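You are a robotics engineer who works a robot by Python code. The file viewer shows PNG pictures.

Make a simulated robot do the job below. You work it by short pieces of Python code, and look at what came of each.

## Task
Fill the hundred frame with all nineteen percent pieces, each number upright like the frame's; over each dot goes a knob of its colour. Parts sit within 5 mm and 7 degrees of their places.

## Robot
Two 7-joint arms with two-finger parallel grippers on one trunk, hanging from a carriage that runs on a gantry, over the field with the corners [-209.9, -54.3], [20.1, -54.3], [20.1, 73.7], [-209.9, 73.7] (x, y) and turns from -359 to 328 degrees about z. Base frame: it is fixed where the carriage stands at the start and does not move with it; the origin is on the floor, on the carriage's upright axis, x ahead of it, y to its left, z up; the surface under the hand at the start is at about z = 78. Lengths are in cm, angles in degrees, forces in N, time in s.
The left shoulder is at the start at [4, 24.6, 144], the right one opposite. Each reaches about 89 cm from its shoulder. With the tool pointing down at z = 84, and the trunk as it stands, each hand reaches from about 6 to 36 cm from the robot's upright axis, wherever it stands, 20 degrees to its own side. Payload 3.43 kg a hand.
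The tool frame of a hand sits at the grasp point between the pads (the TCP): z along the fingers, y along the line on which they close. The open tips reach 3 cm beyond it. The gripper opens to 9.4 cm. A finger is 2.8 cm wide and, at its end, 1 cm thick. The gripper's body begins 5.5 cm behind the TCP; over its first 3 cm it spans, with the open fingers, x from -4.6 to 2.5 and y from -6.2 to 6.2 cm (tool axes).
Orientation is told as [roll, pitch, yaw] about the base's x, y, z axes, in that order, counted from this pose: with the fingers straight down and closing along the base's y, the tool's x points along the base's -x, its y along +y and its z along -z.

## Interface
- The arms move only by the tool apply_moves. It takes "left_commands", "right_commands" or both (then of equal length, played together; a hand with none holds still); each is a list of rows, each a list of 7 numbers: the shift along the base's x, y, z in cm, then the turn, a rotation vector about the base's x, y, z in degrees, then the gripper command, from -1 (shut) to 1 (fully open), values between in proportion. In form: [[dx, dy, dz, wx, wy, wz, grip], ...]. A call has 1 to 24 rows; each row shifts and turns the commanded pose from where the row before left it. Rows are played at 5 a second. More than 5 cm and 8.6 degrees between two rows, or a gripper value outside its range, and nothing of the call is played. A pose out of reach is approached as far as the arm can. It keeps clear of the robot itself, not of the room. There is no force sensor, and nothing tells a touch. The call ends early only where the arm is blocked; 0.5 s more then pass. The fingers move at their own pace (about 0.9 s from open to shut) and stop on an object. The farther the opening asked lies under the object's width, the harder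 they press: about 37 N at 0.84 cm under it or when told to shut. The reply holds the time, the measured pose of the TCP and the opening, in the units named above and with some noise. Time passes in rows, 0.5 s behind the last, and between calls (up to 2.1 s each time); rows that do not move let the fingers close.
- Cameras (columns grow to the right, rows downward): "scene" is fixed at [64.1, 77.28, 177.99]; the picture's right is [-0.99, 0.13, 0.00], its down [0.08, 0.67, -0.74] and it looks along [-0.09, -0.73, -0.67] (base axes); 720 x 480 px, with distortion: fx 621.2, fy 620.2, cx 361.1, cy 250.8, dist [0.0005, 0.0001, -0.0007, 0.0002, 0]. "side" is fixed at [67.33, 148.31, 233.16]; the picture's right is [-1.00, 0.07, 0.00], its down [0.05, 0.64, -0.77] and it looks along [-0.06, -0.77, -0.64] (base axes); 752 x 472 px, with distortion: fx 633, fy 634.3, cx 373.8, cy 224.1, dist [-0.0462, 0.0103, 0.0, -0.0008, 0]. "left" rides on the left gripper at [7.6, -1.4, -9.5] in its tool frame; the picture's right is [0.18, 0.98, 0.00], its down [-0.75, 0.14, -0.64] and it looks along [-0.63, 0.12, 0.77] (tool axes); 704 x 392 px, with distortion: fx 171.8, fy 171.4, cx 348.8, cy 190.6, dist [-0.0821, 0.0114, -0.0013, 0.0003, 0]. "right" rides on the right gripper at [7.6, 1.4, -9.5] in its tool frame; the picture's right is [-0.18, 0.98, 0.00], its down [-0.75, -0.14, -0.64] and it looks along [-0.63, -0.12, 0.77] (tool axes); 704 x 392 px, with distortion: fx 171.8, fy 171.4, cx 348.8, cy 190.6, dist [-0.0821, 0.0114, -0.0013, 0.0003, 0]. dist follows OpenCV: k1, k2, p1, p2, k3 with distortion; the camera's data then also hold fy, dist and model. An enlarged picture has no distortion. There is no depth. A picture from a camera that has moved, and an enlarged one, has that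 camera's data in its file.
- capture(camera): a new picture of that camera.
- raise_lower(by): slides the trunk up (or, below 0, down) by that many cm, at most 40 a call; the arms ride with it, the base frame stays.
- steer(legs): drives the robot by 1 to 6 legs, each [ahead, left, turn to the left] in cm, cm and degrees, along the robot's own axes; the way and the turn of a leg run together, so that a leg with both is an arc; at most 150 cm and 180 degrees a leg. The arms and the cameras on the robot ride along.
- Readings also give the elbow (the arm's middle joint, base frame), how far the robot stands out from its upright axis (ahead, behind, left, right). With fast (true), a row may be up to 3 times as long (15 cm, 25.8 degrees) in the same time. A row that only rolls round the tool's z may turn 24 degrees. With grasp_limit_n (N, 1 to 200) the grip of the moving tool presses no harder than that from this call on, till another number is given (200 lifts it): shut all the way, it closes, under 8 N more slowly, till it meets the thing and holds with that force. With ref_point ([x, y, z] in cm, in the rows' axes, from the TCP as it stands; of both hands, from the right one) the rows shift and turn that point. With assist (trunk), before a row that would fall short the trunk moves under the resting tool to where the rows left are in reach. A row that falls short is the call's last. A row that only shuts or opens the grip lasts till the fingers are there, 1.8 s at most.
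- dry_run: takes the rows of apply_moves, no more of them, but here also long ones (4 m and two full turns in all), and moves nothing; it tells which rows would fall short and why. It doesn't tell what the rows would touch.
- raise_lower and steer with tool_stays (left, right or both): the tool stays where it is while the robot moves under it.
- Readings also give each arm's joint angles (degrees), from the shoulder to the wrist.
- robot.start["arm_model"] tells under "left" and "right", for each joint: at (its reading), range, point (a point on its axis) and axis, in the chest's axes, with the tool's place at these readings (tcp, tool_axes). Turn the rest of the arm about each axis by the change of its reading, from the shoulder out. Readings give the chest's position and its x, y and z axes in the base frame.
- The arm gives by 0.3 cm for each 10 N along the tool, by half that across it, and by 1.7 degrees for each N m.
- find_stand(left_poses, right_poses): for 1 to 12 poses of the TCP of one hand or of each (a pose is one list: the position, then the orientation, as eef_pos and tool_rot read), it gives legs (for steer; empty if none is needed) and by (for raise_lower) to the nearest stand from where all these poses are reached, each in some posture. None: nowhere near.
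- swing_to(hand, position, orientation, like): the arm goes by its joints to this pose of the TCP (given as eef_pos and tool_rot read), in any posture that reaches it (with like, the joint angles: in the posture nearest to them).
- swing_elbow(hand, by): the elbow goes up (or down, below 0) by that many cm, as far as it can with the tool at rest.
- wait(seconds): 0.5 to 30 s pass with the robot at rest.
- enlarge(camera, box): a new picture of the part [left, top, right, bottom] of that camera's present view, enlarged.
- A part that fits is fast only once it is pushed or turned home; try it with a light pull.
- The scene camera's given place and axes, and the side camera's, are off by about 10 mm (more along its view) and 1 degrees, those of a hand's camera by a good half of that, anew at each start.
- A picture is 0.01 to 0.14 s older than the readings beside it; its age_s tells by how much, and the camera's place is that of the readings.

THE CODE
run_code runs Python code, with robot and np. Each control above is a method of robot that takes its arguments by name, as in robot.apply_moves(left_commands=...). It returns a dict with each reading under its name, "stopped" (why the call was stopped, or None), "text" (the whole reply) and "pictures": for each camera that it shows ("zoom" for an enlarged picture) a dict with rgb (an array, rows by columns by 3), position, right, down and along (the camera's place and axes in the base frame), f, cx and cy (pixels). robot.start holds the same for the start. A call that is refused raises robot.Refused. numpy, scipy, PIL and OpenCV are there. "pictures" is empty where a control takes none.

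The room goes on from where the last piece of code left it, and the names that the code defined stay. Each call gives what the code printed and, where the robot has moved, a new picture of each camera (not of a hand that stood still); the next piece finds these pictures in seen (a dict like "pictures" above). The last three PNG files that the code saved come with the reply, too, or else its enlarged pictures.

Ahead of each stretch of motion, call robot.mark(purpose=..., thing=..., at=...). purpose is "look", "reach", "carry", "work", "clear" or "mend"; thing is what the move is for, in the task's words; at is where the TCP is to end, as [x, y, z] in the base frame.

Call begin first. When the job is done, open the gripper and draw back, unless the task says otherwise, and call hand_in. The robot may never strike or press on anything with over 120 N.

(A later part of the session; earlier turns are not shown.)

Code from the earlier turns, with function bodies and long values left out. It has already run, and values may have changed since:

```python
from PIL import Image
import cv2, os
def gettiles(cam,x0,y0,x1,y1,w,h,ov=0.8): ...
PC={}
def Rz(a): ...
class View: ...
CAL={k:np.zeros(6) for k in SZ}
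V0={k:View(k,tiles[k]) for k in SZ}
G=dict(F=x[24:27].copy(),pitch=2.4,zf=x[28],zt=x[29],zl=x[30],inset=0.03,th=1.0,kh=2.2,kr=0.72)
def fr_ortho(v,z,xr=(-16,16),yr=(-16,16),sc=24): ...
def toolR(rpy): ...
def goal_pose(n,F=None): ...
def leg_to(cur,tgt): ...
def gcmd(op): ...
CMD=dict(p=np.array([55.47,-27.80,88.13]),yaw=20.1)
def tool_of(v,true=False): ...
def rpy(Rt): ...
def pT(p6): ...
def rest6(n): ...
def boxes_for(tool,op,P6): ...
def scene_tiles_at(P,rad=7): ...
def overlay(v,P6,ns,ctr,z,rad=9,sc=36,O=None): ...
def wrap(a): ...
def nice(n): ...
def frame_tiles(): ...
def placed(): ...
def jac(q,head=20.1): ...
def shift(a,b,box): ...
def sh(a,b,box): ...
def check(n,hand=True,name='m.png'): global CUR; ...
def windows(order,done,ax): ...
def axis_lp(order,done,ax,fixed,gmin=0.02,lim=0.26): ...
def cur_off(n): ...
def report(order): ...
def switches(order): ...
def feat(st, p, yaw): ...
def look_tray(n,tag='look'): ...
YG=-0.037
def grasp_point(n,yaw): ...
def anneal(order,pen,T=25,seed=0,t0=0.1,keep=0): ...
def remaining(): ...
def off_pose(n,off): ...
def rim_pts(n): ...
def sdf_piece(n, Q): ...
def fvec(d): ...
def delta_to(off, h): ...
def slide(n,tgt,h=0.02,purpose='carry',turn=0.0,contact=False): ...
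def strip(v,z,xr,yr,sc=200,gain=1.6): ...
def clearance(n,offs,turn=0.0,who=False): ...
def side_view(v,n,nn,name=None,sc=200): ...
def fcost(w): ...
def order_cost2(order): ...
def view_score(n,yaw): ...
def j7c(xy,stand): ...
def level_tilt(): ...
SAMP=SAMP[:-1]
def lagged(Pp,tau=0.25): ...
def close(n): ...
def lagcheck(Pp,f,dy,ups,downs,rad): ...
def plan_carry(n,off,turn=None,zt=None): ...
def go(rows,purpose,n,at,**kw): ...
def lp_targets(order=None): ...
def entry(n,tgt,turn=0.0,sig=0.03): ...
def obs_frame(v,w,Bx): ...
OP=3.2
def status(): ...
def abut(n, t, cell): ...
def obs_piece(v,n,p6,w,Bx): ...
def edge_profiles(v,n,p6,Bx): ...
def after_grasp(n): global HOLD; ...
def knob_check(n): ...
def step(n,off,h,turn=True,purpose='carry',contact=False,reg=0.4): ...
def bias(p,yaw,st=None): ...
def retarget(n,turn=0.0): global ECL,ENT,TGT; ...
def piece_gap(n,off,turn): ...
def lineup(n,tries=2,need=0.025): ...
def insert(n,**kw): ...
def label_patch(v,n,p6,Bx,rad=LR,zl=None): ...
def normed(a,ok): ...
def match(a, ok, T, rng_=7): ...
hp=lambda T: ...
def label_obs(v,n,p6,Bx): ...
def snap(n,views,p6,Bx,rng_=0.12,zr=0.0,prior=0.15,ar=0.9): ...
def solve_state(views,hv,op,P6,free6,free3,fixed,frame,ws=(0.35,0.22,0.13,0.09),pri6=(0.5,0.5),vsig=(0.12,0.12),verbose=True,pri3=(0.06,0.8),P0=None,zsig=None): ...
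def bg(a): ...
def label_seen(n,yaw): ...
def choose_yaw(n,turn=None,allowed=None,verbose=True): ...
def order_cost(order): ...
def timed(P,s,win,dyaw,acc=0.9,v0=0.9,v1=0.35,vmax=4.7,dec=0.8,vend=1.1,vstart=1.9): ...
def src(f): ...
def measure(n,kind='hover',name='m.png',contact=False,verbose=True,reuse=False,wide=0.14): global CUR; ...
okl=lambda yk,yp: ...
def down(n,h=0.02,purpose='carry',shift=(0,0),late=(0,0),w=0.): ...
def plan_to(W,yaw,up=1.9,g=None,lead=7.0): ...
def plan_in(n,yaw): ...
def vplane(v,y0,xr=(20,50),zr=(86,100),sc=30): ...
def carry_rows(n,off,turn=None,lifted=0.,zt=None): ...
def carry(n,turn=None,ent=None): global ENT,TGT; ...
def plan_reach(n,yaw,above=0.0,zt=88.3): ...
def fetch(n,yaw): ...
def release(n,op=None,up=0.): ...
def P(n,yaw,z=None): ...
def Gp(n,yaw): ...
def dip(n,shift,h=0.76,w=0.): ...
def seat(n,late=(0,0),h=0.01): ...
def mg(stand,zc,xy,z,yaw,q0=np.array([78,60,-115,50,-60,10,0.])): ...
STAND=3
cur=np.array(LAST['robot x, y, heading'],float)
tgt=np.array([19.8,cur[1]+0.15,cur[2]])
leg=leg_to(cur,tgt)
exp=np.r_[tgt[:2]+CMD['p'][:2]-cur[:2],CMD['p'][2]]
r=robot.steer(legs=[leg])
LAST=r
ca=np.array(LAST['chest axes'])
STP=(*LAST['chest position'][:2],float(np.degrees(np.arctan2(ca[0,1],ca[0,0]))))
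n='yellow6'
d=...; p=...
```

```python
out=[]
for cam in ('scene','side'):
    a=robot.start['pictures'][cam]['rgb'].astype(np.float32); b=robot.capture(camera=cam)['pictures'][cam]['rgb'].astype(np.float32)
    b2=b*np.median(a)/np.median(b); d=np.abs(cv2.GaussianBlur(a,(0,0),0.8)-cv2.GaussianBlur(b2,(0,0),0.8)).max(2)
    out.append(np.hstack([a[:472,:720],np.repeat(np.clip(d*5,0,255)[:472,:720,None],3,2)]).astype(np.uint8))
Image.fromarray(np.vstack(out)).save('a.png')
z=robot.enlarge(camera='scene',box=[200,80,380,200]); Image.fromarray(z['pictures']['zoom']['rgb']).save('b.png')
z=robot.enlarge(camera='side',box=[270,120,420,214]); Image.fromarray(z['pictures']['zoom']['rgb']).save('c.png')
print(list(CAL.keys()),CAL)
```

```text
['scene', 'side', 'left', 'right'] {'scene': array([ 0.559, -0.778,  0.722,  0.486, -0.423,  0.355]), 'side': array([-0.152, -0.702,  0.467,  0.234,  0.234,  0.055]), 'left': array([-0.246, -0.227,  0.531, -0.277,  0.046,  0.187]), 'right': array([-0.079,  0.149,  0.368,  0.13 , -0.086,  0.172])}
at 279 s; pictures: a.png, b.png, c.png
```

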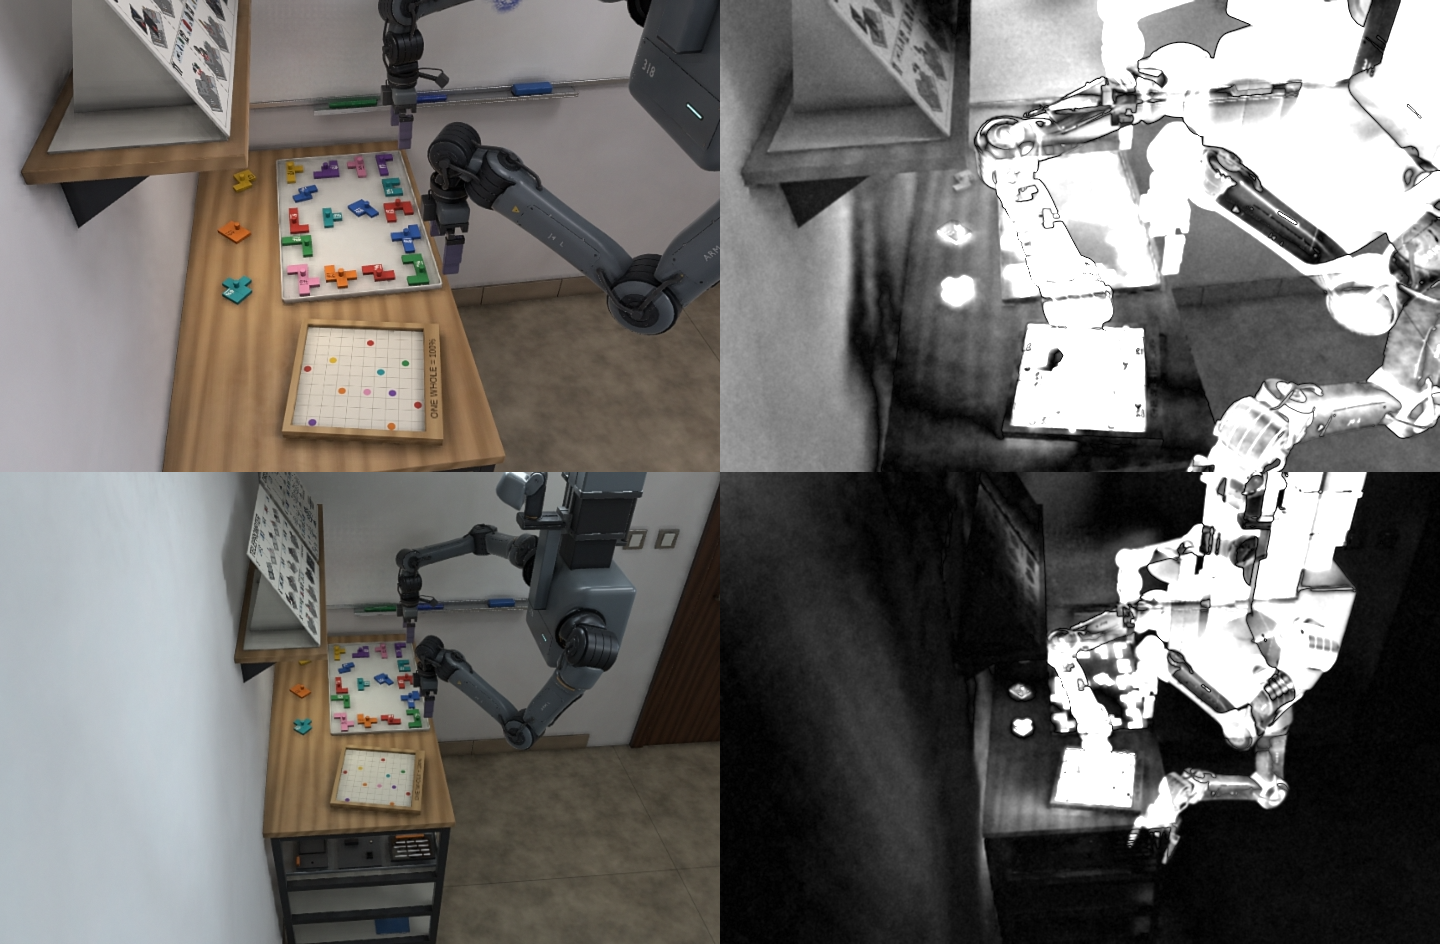

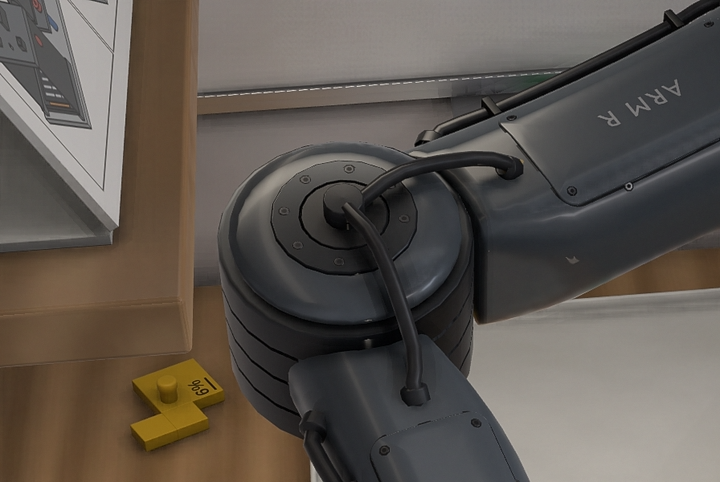

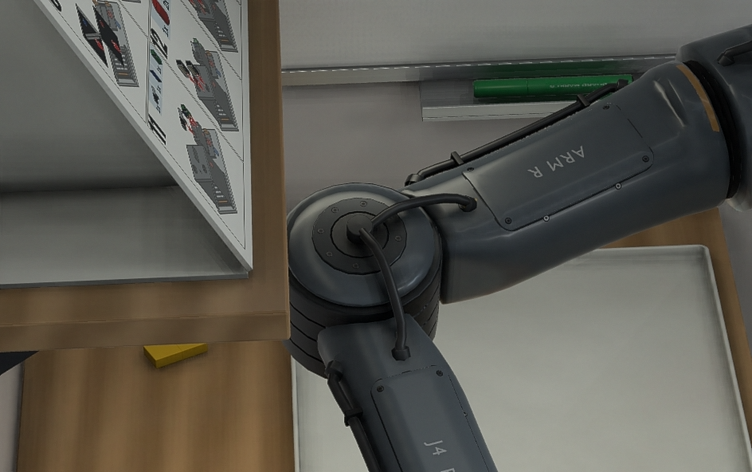

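```python
n='yellow6'; print(bias(np.array([79.3,-68,82.4]),82.))
rows,B=plan_reach(n,82.,zt=88.3); assert len(rows)<=24
go(rows,'reach',n,B); knob_check(n); close(n)
```

```text
[0.269 0.057 0.001]
rows 24 lag [0.18]
t 283.8 stopped None pos [79.02, -67.96, 82.39] rot [0.4, 0.1, 82.0] open 3.18 q [49.3, 68.1, -128.2, 15.1, -25.5, 58.2, 28.5] chest [18.57, -2.48, 127.62]
   rows 24 cmd [ 79.017 -68.013  82.372] 82.0 err [0.   0.05 0.02]
  knob in the tool [-0.115 -0.425  3.39 ] edge points 31
Traceback (most recent call last):
  File "code161", line 3, in <module>
    go(rows,'reach',n,B); knob_check(n); close(n)
                          ~~~~~~~~~~^^^
  File "code72", line 105, in knob_check
    Image.fromarray(overlay(hv,P6,P6,p,p[2],O=O)).save('g.png'); raise RuntimeError('check the knob')
                                                                 ^^^^^^^^^^^^^^^^^^^^^^^^^^^^^^^^^^^^
RuntimeError: check the knob
at 284 s; pictures: scene, right, side, g.png
```

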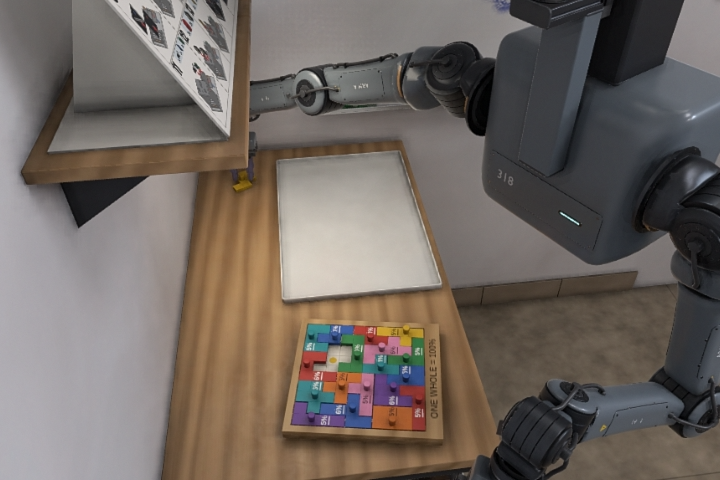

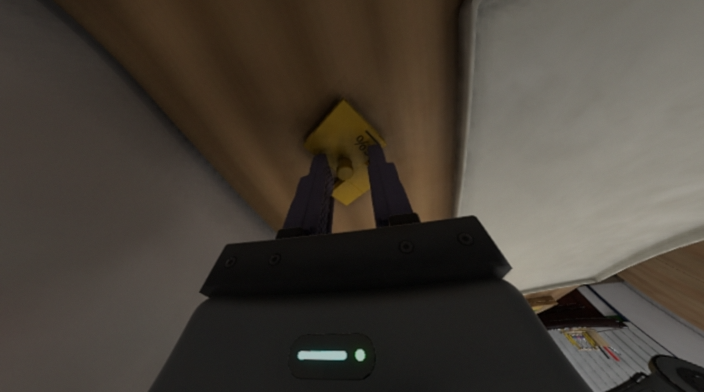

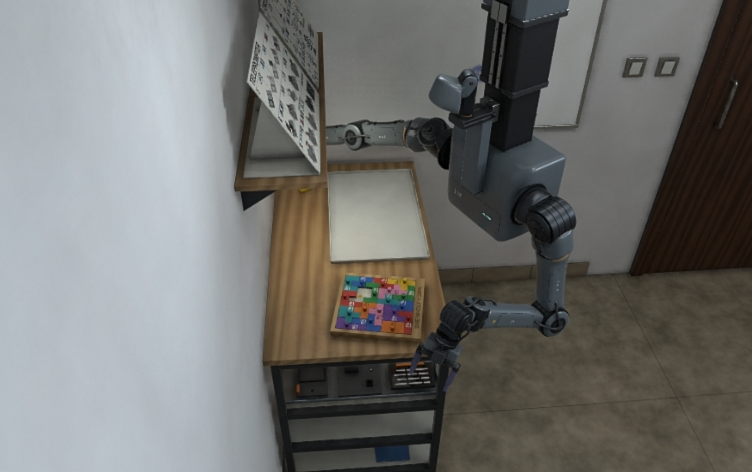

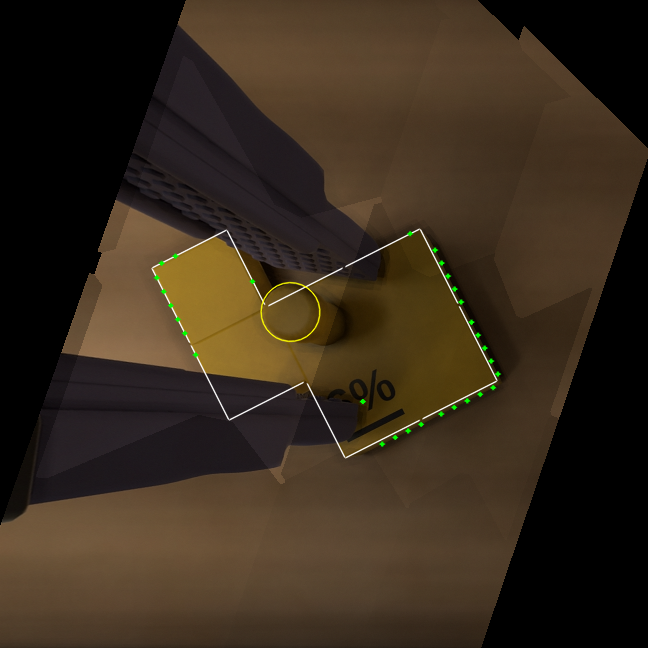

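```python
n='yellow6'; d=toolR([0,0,CMD['yaw']])@np.array([-0.115,-0.425-YG,0]); print(d,YG)
rows=[[float(d[0]),float(d[1]),0,0,0,0,gcmd(OP)],[0,0,0,0,0,0,-1]]
go(rows,'reach',n,CMD['p']+[d[0],d[1],0])
assert 1.1<LAST['right_opening']<1.45
after_grasp(n)
```

```text
[0.4  0.06 0.  ] -0.037
t 285.2 stopped None pos [79.43, -67.96, 82.45] rot [0.4, 0.1, 81.9] open 1.25 q [47.8, 67.1, -129.6, 12.9, -21.5, 60.1, 32.6] chest [18.58, -2.47, 127.62]
   rows 2 cmd [ 79.418 -67.953  82.372] 82.0 err [ 0.01 -0.01  0.08]
   yellow6 [ 79.364 -67.968  78.993  -0.006  -0.008  26.824] sd [0.007 0.009 0.003 0.151] [('right', 22, 0.003, 0), ('scene', 36, 0.006, 6), ('scene', 'label', [0.006, -0.001])]
  moved by grasp [ 0.041 -0.007 -0.088] in hand [0.133 0.148 3.366] tool-cmd [ 0.135  0.097 -0.014] [0.396 0.081] -0.11 ref pts 0
at 285 s; pictures: scene, right, side, g.png
```

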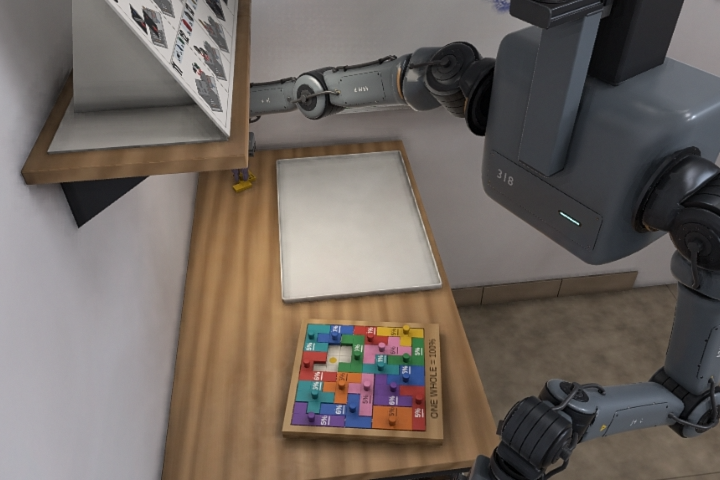

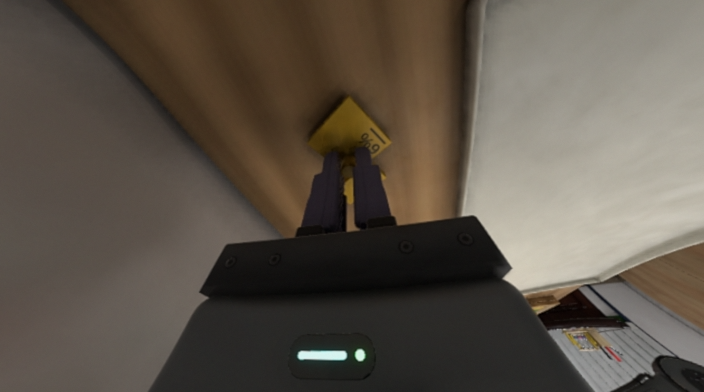

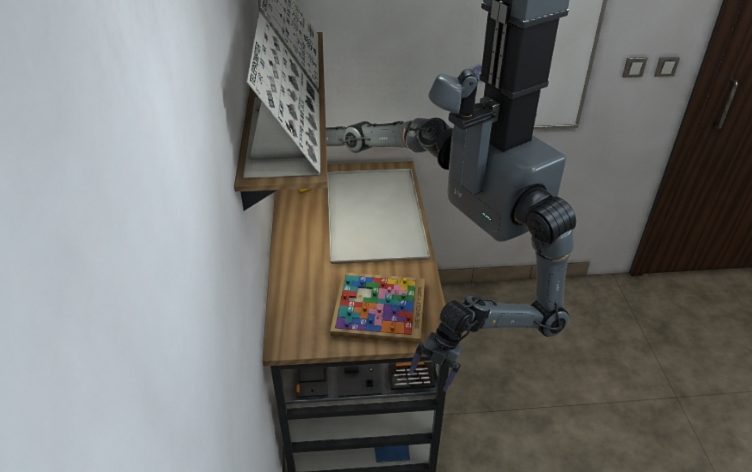

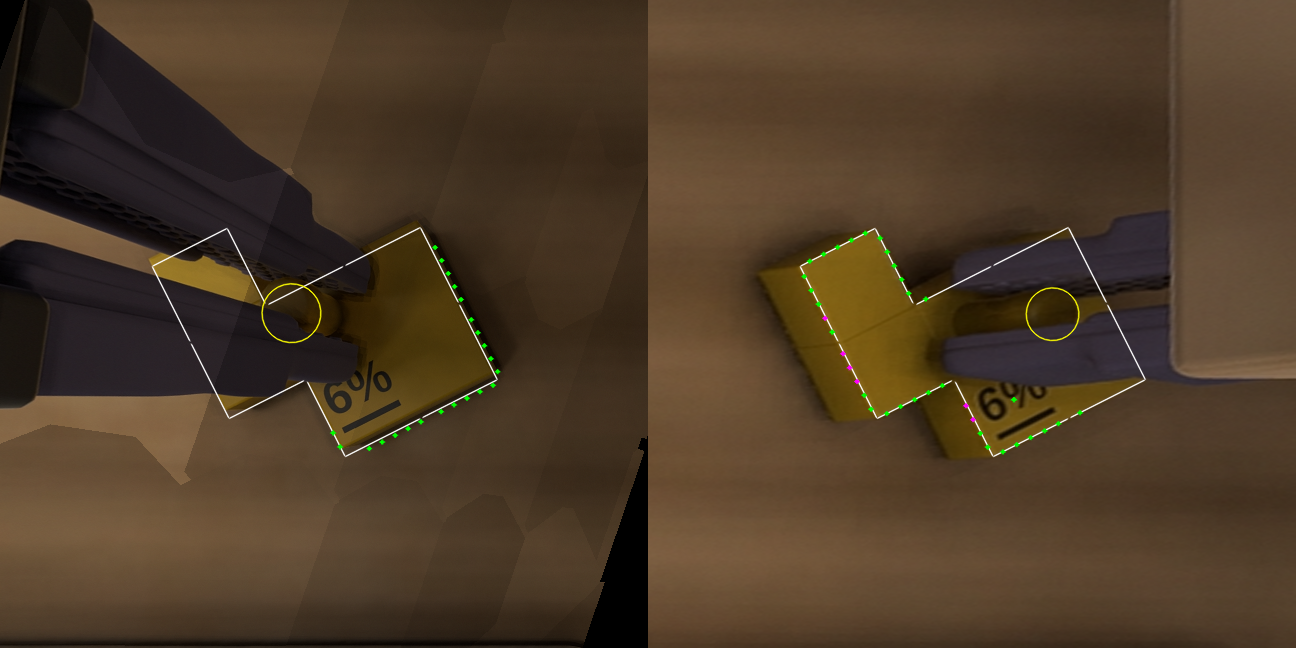

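```python
n='yellow6'; hv=View('right',gettiles('right',160,10,560,235,117,65)); op=LAST['right_opening']; p=HOLD['p6'].copy(); sv=View('scene',scene_tiles_at(p))
t0,Rt=tool_of(hv); hv.d=np.r_[p[:3]-Rt@np.array([0.03,-0.04,3.38])-t0,0,0.05,0]; P6={n:p}
Bx=boxes_for(tool_of(hv,True),op,P6); o=label_obs(hv,n,p,Bx); print(o and (o['e'],o['ncc']))
if o: hv.d[:3]-=pT(p)[0]@np.r_[o['e'],0]
P6,O=solve_state([hv,sv],hv,op,P6,[n],[],[],False,ws=(0.07,0.055,0.04),pri6=(0.02,0.05),zsig=0.003)
t,Rt=tool_of(hv,True); R,tp=pT(P6[n]); HOLD=dict(n=n,R=Rt.T@R,t=Rt.T@(tp-t),p6=P6[n],tool=(t,Rt),cmd=CMD['p'].copy(),yaw=CMD['yaw'])
print('in hand',HOLD['t'],'tool-cmd',t-CMD['p'],rpy(Rt))
Image.fromarray(np.hstack([overlay(v,P6,P6,p,p[2],O=O) for v in (hv,sv)])).save('g.png')
print(bias(np.r_[goal_pose(n)[:2],85.6],44.))
```

```text
(array([0.013, 0.032]), np.float64(0.9413322240098377))
   yellow6 [ 79.364 -67.969  78.993  -0.01   -0.011  26.812] sd [0.008 0.009 0.003 0.141] [('right', 24, 0.003, 0), ('right', 'label', [-0.001, -0.0]), ('scene', 33, 0.008, 6), ('scene', 'label', [0.006, -0.003])]
in hand [-0.    -0.046  3.364] tool-cmd [-0.072 -0.006 -0.015] [ 0.44   0.114 81.92 ]
[0.215 0.009 0.009]
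at 285 s; pictures: g.png
```

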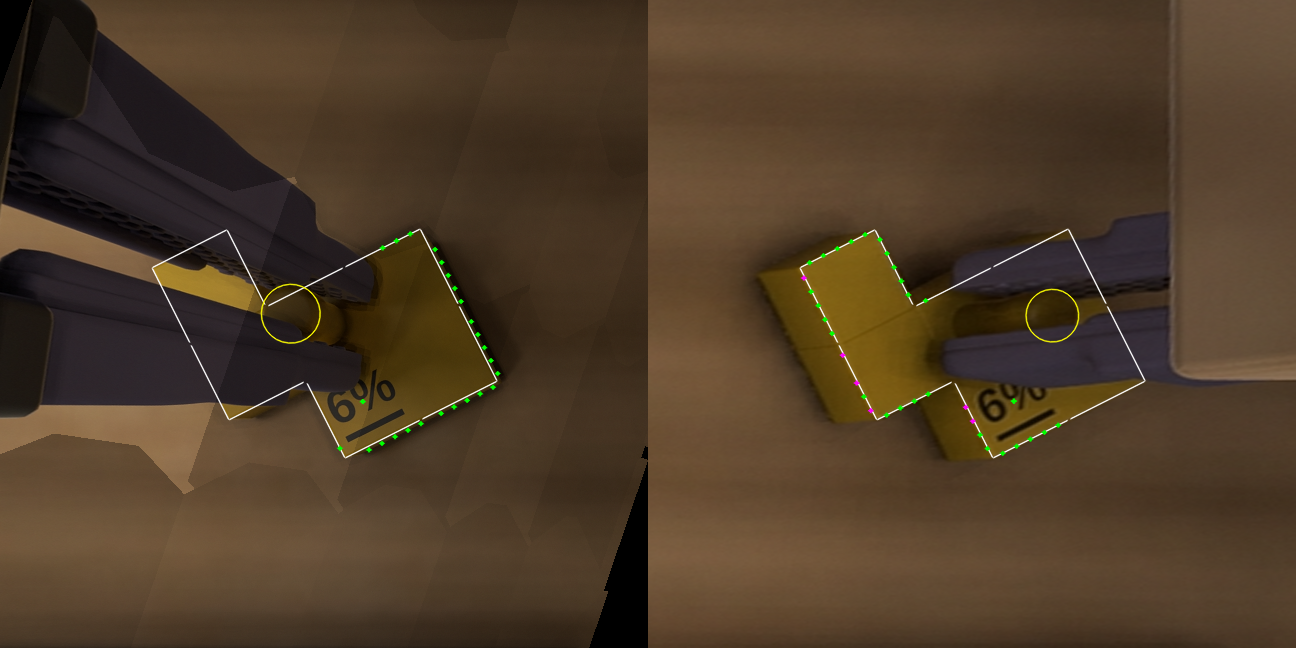

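```python
SAMP.insert(len(SAMP)-1,(STAND,CMD['p'].copy(),CMD['yaw'],t-CMD['p'],False))
_b=bias
def bias(p,yaw,st=None): return np.array([0.12,-0.03,-0.01]) if (len(SAMP)==NS) else _b(p,yaw,st)
NS=len(SAMP)
carry('yellow6',ent=(0.015,-0.045))
bias=_b
```

```text
rows 23 lag [0.   0.06 0.26]
t 290.3 stopped None pos [60.12, -1.79, 85.6] rot [0.5, 0.3, 44.5] open 1.25 q [81.7, 42.3, -110.1, 115.9, -68.9, -16.0, 145.9] chest [18.57, -2.48, 127.59]
   rows 23 cmd [60.069 -1.759 85.564] 44.43 err [ 0.05 -0.03  0.04]
   yellow6 [ 60.061  -1.8    82.216  -0.211  -0.075 -11.053] sd [0.005 0.007 0.008 0.141] [('right', 24, 0.003, 0), ('right', 'label', [-0.006, -0.006]), ('scene', 37, 0.011, 7), ('scene', 'label', [0.022, 0.014])]
  slip in hand [ 0.004  0.002 -0.017 -0.069 -0.378 -0.339]
  tool-cmd [-0.002 -0.014  0.032] bias [ 0.12 -0.03 -0.01] [0.56 0.44] -0.04
  OFF [-0.124 -0.07 ] turn -0.3 height 1.725 (free 1.68 ) tilt [-0.21 -0.07] gaps {'blue4': 0.029, 'orange5': 0.068, 'green6': -0.052, 'red6': 0.014, 'teal5': 0.257}
target [-0.    -0.016] entry [ 0.01 -0.05] p 0.923 clear 0.052
at 290 s; pictures: scene, right, side, m.png
```

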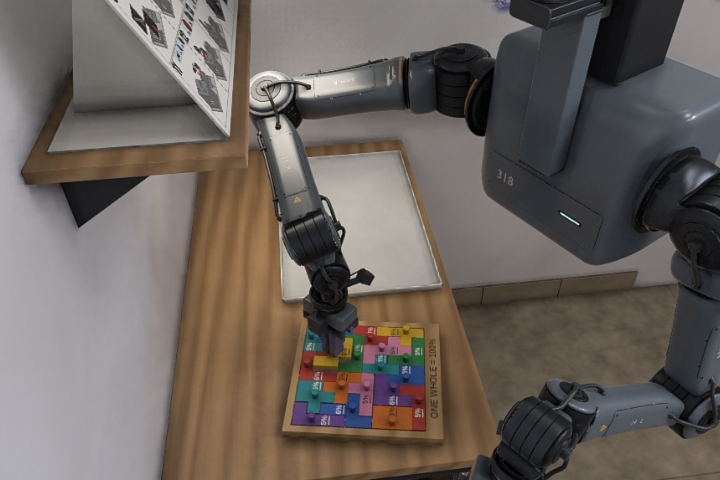

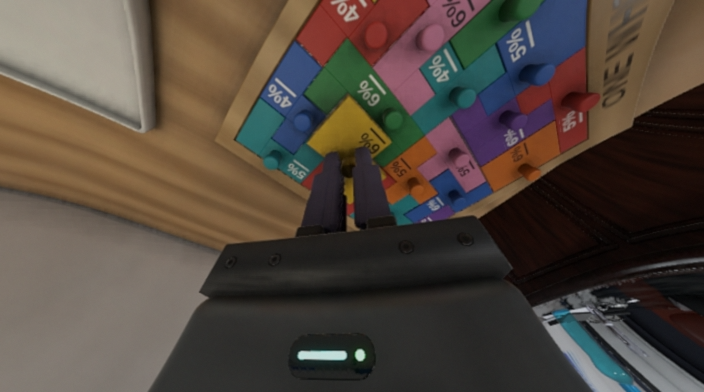

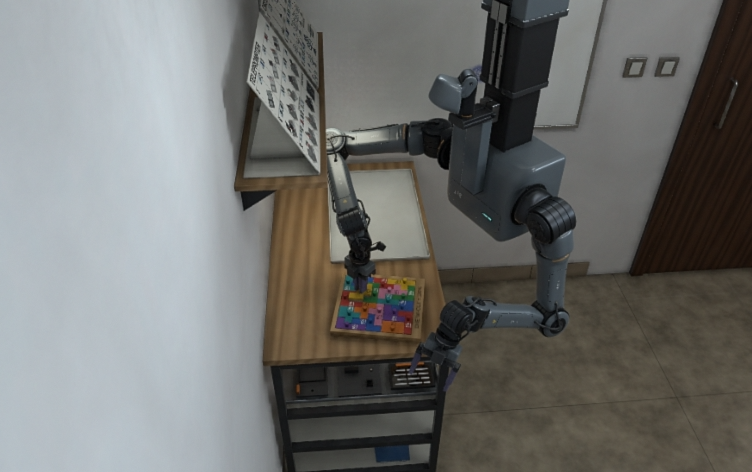

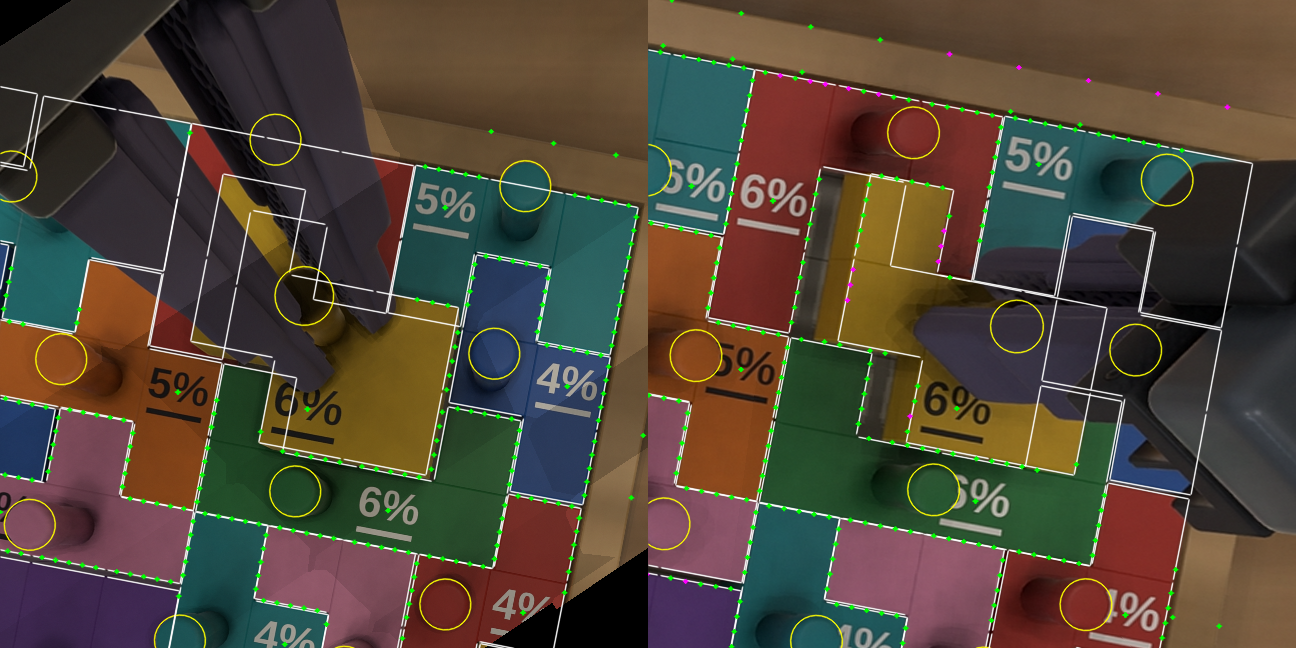

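```python
step('yellow6',np.array([0.0,-0.048]),1.15,reg=0.,turn=False); retarget('yellow6'); status()
```

```text
step [ 0.126 -0.001 -0.575] 0.0
t 291.4 stopped None pos [60.34, -1.67, 84.9] rot [0.4, 0.5, 44.5] open 1.25 q [81.0, 42.1, -110.3, 115.0, -68.3, -16.4, 145.1] chest [18.58, -2.48, 127.59]
   rows 3 cmd [60.195 -1.761 84.989] 44.43 err [ 0.14  0.09 -0.09]
   yellow6 [ 60.198  -1.783  81.574  -0.283   0.111 -10.842] sd [0.005 0.007 0.008 0.128] [('right', 24, 0.004, 0), ('right', 'label', [-0.004, -0.004]), ('scene', 42, 0.009, 3), ('scene', 'label', [0.012, -0.004])]
  slip in hand [ 0.     0.007 -0.006 -0.054  0.169  0.196]
  tool-cmd [ 0.011 -0.    -0.028] bias [ 0.021 -0.015  0.022] [0.56 0.47] -0.02
  OFF [ 0.007 -0.028] turn -0.09 height 1.084 (free 1.07 ) tilt [-0.28  0.11] gaps {'blue4': 0.076, 'orange5': 0.082, 'green6': 0.035, 'red6': 0.054, 'teal5': 0.122}
target [-0.    -0.016] entry [ 0.   -0.04] p 0.915 clear 0.051
   {'teal6': (0.026, -0.104, 0.19), 'orange6': (-0.084, -0.006, -0.02), 'pink6': (0.026, 0.035, -0.04), 'green5': (-0.032, 0.043, -0.17), 'red5': (-0.058, -0.055, -0.02), 'blue4': (0.053, -0.05, 0.18), 'yellow5': (0.015, -0.0, -0.37), 'orange5': (0.015, -0.051, -0.3), 'teal4': (0.026, -0.029, -0.01), 'purple6': (-0.113, -0.08, -0.01), 'red4': (0.03, -0.01, -0.37), 'blue5': (-0.047, -0.024, -0.08), 'pink5': (0.05, -0.05, 0.12), 'green6': (-0.028, -0.046, -0.05), 'blue6': (-0.008, 0.041, 0.08), 'red6': (0.037, -0.043, -0.13), 'teal5': (0.066, -0.026, -0.01), 'purple5': (0.056, 0.056, -0.08)}
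at 291 s; pictures: scene, right, side, m.png
```

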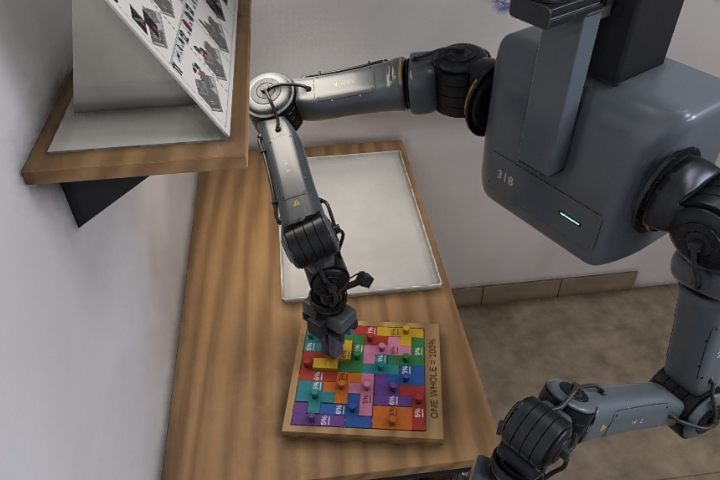

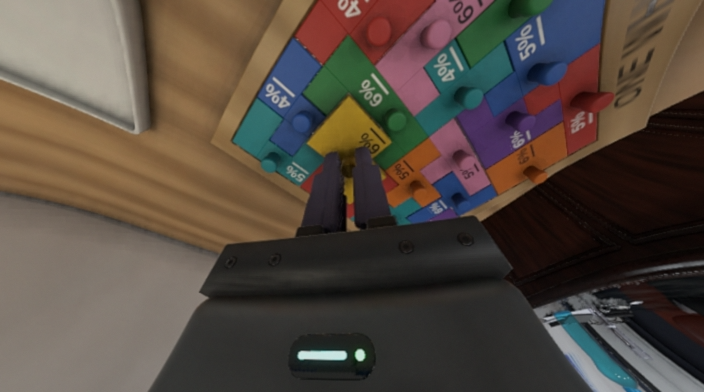

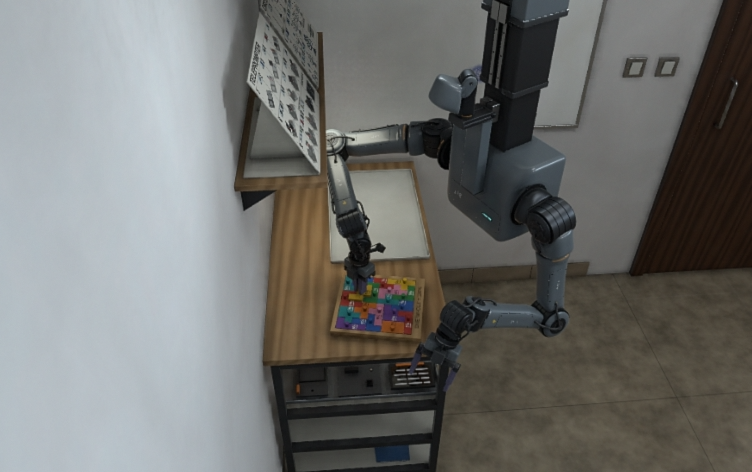

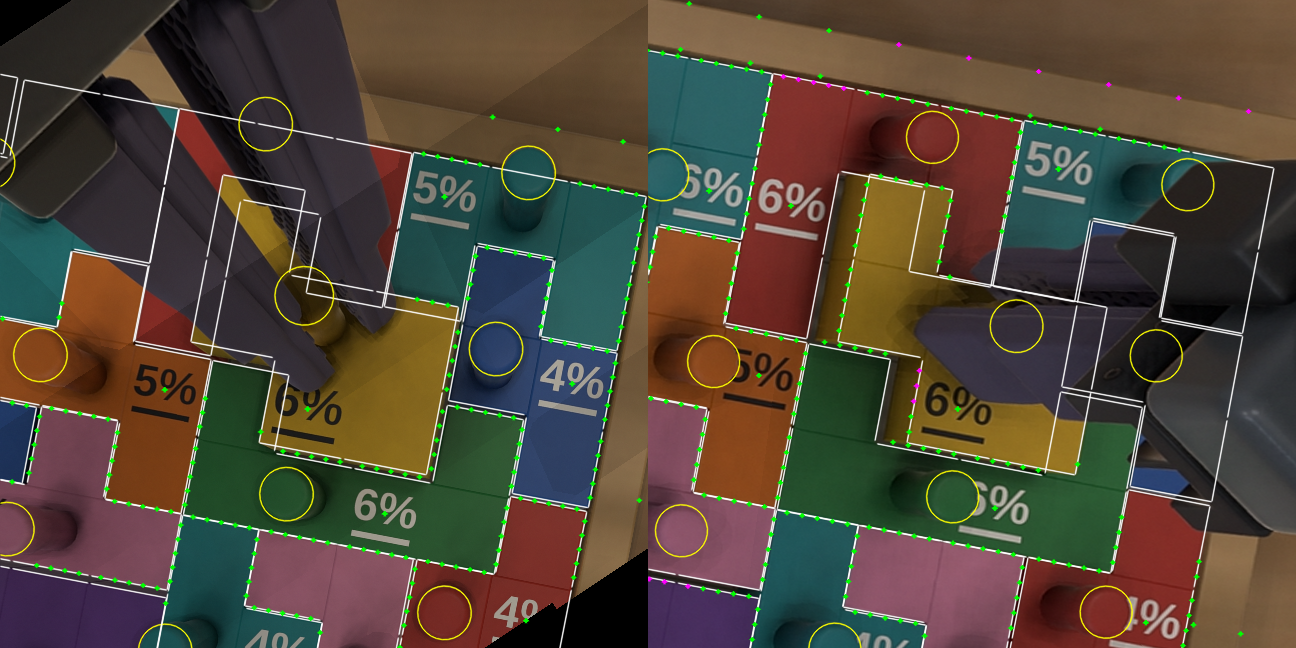

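```python
dip('yellow6',(0.0,-0.012),h=0.73)
if CUR['h']<0.86 and CUR['zfree']<0.88:
    seat('yellow6',late=np.clip(np.array([0.0,-0.035])-CUR['off'],-0.05,0.05)*0.5)
```

```text
t 292.6 stopped None pos [60.21, -1.73, 84.58] rot [0.4, 0.5, 44.5] open 1.25 q [80.5, 42.0, -110.4, 114.5, -67.9, -16.7, 144.8] chest [18.57, -2.48, 127.59]
   rows 4 cmd [60.193 -1.772 84.636] 44.43 err [ 0.02  0.04 -0.06]
   yellow6 [ 60.158  -1.787  81.196  -0.323   0.323 -11.029] sd [0.006 0.008 0.008 0.158] [('right', 4, 0.001, 0), ('right', 'label', [-0.007, 0.001]), ('scene', 26, 0.009, 2), ('scene', 'label', [0.009, -0.005])]
  slip in hand [-0.002 -0.018  0.005 -0.048  0.18  -0.172]
  tool-cmd [-0.021  0.025 -0.058] bias [ 0.023 -0.006 -0.013] [0.59 0.5 ] -0.03
  OFF [-0.03  -0.039] turn -0.28 height 0.705 (free 0.72 ) tilt [-0.32  0.32] gaps {'blue4': 0.063, 'orange5': 0.061, 'green6': 0.035, 'red6': 0.04, 'teal5': 0.164}
t 293.4 stopped None pos [60.28, -1.79, 83.74] rot [0.4, 0.5, 44.5] open 1.25 q [79.7, 41.7, -110.7, 113.6, -67.2, -17.2, 144.0] chest [18.58, -2.48, 127.59]
   rows 3 cmd [60.208 -1.773 83.94 ] 44.43 err [ 0.07 -0.02 -0.2 ]
   yellow6 [ 60.218  -1.791  80.505  -0.342   0.189 -10.951] sd [0.006 0.008 0.008 0.149] [('right', 4, 0.001, 0), ('right', 'label', [-0.005, -0.002]), ('scene', 12, 0.003, 0), ('scene', 'label', [0.011, 0.002])]
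  slip in hand [ 0.004  0.009 -0.005  0.01  -0.124  0.08 ]
  tool-cmd [ 0.019  0.015 -0.049] bias [ 0.023 -0.006 -0.013] [0.56 0.52] -0.04
  OFF [ 0.029 -0.032] turn -0.2 height 0.014 (free -0.0 ) tilt [-0.34  0.19] gaps {'blue4': 0.073, 'orange5': 0.107, 'green6': 0.032, 'red6': 0.057, 'teal5': 0.102}
   {'teal6': (0.026, -0.105, 0.21), 'orange6': (-0.085, -0.009, -0.01), 'pink6': (0.026, 0.034, -0.04), 'green5': (-0.032, 0.043, -0.14), 'red5': (-0.056, -0.057, -0.01), 'blue4': (0.058, -0.051, 0.14), 'yellow5': (0.017, -0.002, -0.36), 'orange5': (0.016, -0.054, -0.31), 'teal4': (0.025, -0.03, 0.01), 'purple6': (-0.115, -0.081, -0.04), 'red4': (0.034, -0.012, -0.36), 'blue5': (-0.046, -0.025, -0.1), 'pink5': (0.049, -0.052, 0.12), 'green6': (-0.03, -0.047, -0.0), 'blue6': (-0.008, 0.041, 0.11), 'red6': (0.034, -0.046, -0.2), 'teal5': (0.068, -0.026, 0.03), 'purple5': (0.056, 0.055, -0.09)}
at 293 s; pictures: scene, right, side, m.png
```

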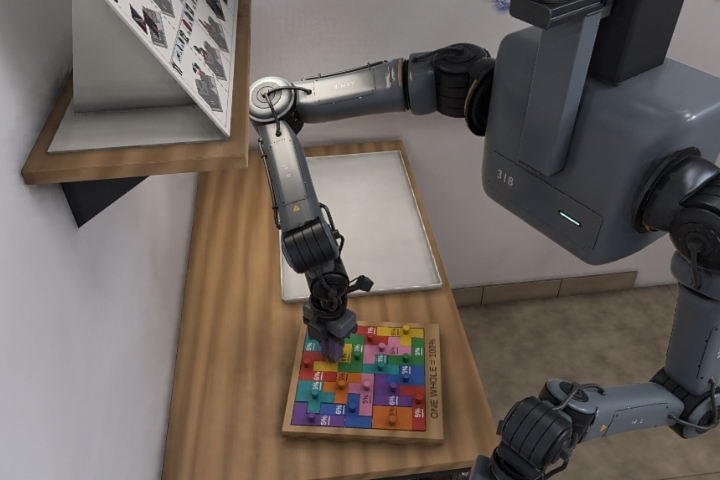

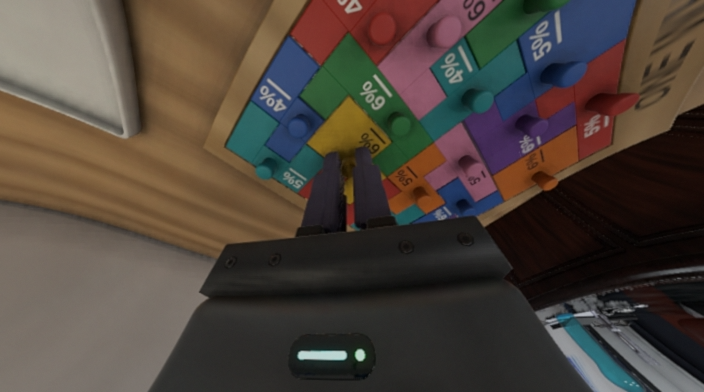

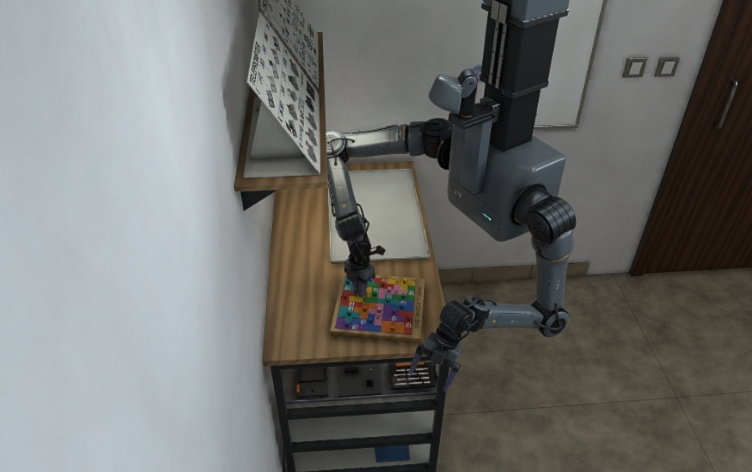

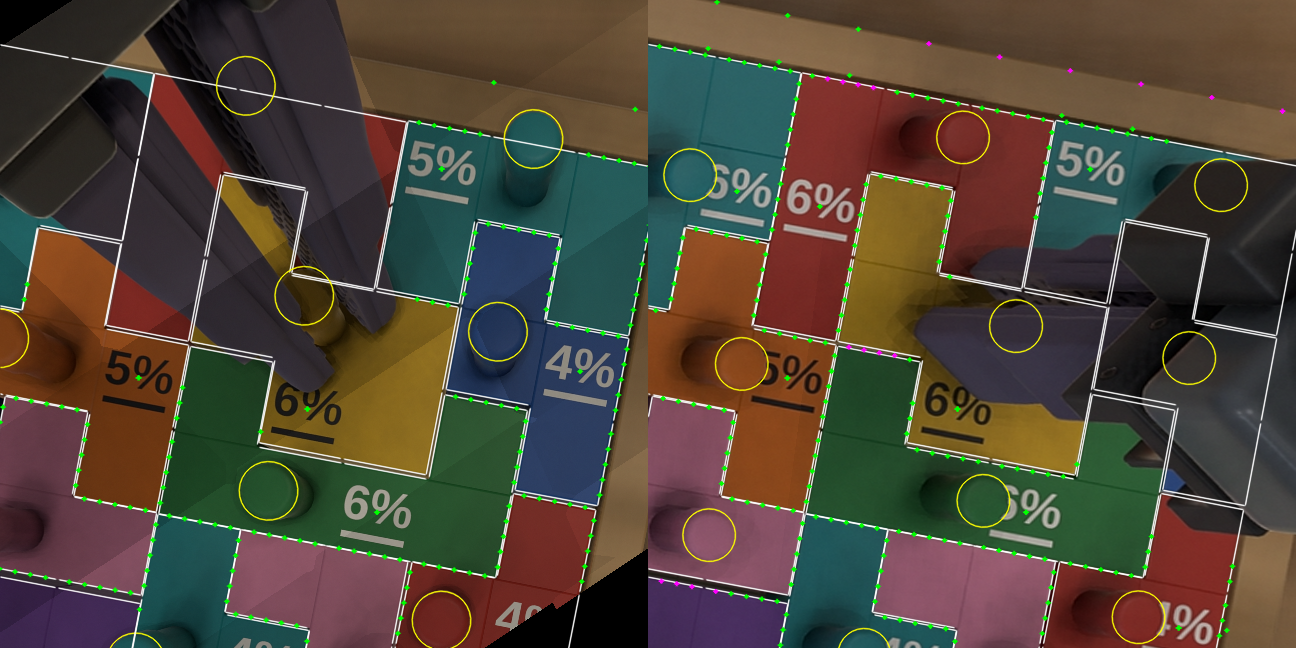

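```python
n='yellow6'; W=np.array([60.0,-21.0,94.0]); rows=plan_to(W,CMD['yaw'],up=3.0)
z=np.cumsum([r[2] for r in rows])
for r,h in zip(rows,z): r[6]=gcmd(OP) if h<5.5 else 1.0
rows=[[0,0,0,0,0,0,gcmd(OP)]]+rows; print(np.array(rows).round(1))
go(rows,'clear',n,W); PC[n]['held']=False; PC[n]['placed']=True; PC[n]['pose']=CUR['p6'][[0,1,5]].copy()
sv=frame_tiles(); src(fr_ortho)
print(LAST['right_elbow'],LAST['right_opening'])
Bx=[]; worst=0
for m in placed():
    o=label_obs(sv,m,rest6(m),Bx); zf_=snap(m,[sv],rest6(m),Bx,0.03,0.2,0.3,0.3)[2]-G['zf']-G['th']
    print(m,cur_off(m).round(2),round(float(wrap(PC[m]['pose'][2]-G['F'][2])),2),'label',o and (o['e'].round(3).tolist(),round(float(o['ncc']),2)),'z',round(zf_,2))
print(len(placed()))
im=fr_ortho(sv,G['zf']+G['th'],(-17,15),(-15,15),30); Image.fromarray(np.asarray(im).astype(np.uint8)).save('a.png')
```

```text
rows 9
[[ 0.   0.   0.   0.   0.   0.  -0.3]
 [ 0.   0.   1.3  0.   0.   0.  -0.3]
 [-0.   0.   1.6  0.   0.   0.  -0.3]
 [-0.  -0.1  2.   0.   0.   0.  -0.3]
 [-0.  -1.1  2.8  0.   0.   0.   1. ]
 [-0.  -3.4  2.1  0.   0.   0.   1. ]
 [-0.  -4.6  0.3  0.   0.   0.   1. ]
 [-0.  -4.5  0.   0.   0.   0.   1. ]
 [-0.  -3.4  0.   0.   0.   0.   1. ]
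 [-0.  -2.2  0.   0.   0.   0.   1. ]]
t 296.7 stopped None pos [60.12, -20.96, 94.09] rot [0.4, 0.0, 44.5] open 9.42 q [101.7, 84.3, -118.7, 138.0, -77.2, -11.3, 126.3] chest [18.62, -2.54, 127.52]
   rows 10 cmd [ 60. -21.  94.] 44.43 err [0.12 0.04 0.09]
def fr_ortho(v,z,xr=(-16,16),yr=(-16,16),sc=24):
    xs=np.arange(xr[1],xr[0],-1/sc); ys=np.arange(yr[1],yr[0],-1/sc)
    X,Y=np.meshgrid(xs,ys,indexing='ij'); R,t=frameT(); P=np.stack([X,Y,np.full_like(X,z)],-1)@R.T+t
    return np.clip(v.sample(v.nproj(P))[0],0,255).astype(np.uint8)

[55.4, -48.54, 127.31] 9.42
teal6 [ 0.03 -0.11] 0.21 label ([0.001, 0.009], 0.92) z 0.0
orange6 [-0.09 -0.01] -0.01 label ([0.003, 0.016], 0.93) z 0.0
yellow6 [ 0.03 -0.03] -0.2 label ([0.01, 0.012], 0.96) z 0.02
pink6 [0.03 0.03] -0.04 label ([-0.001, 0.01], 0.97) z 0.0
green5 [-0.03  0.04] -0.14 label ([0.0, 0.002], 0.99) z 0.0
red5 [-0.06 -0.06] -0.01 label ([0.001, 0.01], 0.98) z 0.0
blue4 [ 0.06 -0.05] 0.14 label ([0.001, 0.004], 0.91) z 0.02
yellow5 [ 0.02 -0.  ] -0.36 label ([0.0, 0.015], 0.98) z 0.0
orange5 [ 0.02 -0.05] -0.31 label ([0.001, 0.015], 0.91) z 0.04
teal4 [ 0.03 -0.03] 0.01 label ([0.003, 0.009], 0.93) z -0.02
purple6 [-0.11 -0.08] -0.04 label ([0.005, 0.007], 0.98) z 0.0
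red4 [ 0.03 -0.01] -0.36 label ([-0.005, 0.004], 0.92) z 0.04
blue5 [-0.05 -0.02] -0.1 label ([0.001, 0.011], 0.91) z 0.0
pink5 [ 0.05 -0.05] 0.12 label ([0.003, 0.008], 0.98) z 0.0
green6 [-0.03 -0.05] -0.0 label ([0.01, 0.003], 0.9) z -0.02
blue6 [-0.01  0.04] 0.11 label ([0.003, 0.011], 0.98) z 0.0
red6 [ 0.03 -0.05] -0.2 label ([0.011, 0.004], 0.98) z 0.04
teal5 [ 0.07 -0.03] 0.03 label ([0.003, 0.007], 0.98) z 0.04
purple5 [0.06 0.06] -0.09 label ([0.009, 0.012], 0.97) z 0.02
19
at 297 s; pictures: scene, right, side, a.png
```

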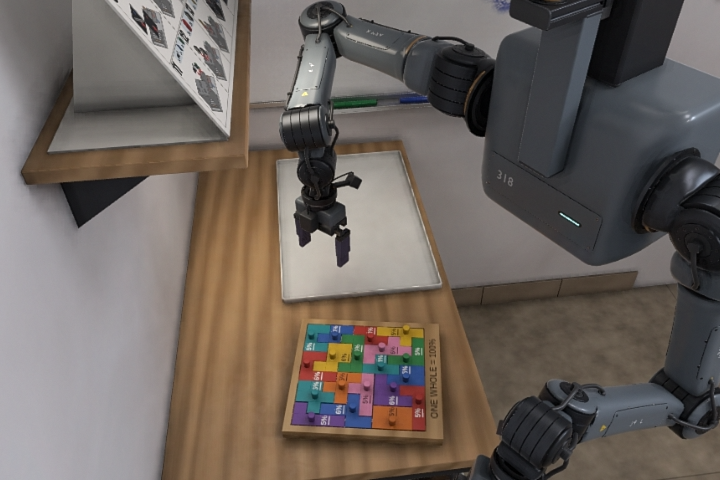

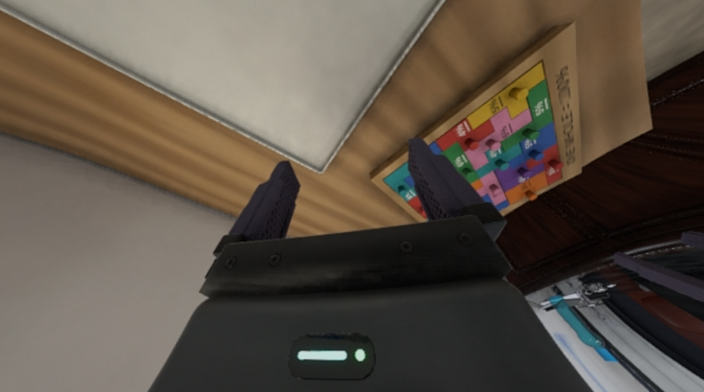

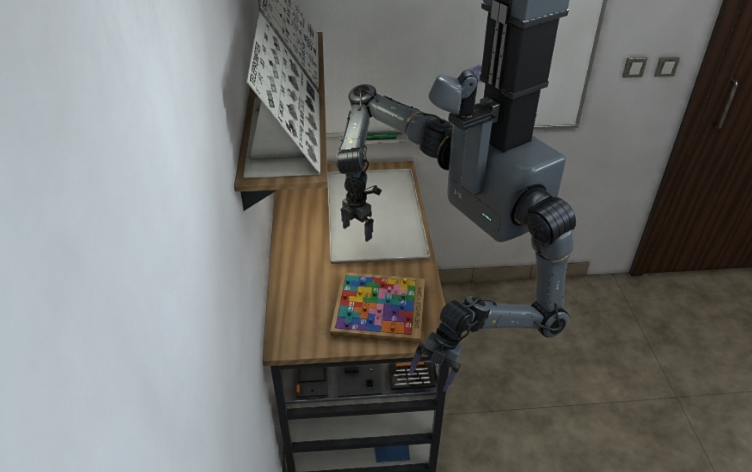

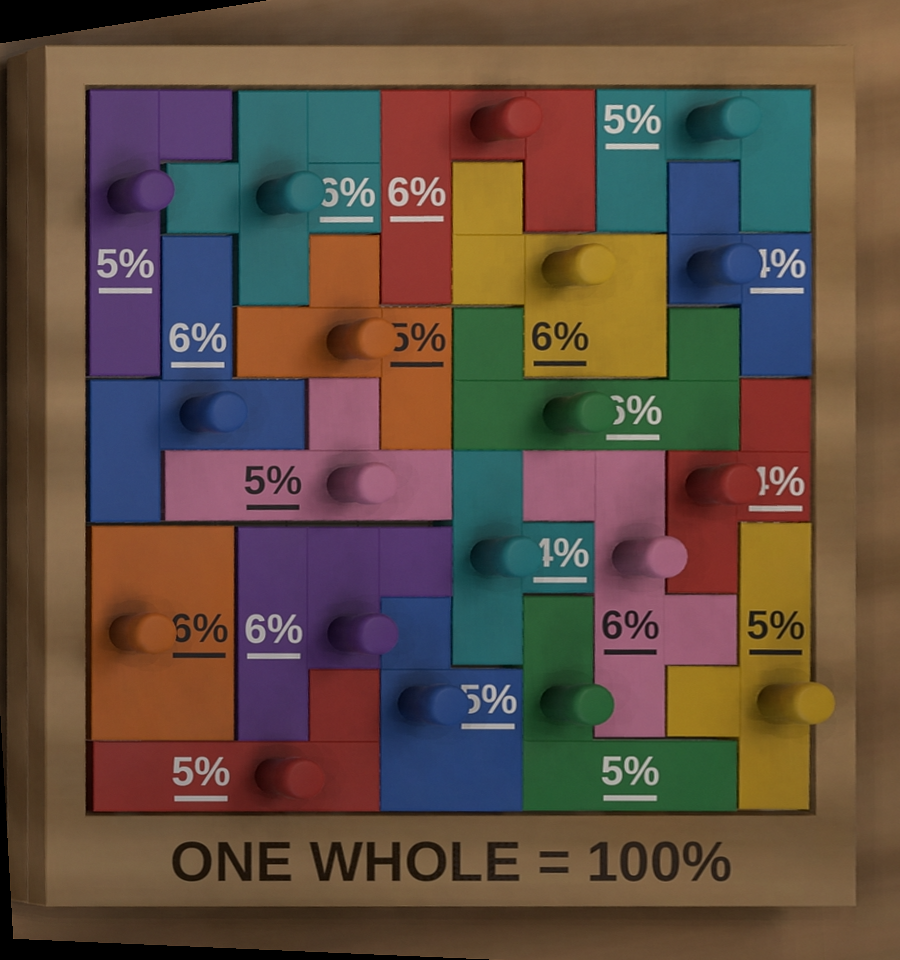

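```python
im=np.asarray(fr_ortho(V0['scene'],G['zf'],(-12,12),(-12,12),30)).astype(np.uint8).copy()
kn={PC[m]['goal']:m for m in placed()}
for r in range(10):
    for c in range(10):
        p=im[r*72+28:r*72+44,c*72+28:c*72+44].reshape(-1,3).mean(0)
        if np.ptp(p)>35: print((r,c),p.round(0),'knob:',kn.get((r,c)))
for (r,c),m in kn.items(): cv2.circle(im,(c*72+36,r*72+36),30,(0,0,0),1); cv2.putText(im,m,(c*72+2,r*72+68),cv2.FONT_HERSHEY_SIMPLEX,0.45,(0,0,0),1)
Image.fromarray(im).save('a.png'); print(G['F'])
```

```text
(0, 5) [150.  54.  47.] knob: red6
(1, 0) [ 96.  63. 123.] knob: purple5
(2, 6) [190. 152.  41.] knob: yellow6
(3, 3) [183.  99.  41.] knob: orange5
(5, 3) [182. 115. 144.] knob: pink5
(5, 8) [159.  53.  45.] knob: red4
(6, 5) [ 40. 120. 125.] knob: teal4
(7, 0) [174.  94.  40.] knob: orange6
(7, 3) [ 95.  60. 126.] knob: purple6
(8, 6) [ 46. 108.  60.] knob: green5
(9, 2) [134.  45.  40.] knob: red5
[ 54.973   2.902 -10.752]
at 297 s; pictures: a.png
```

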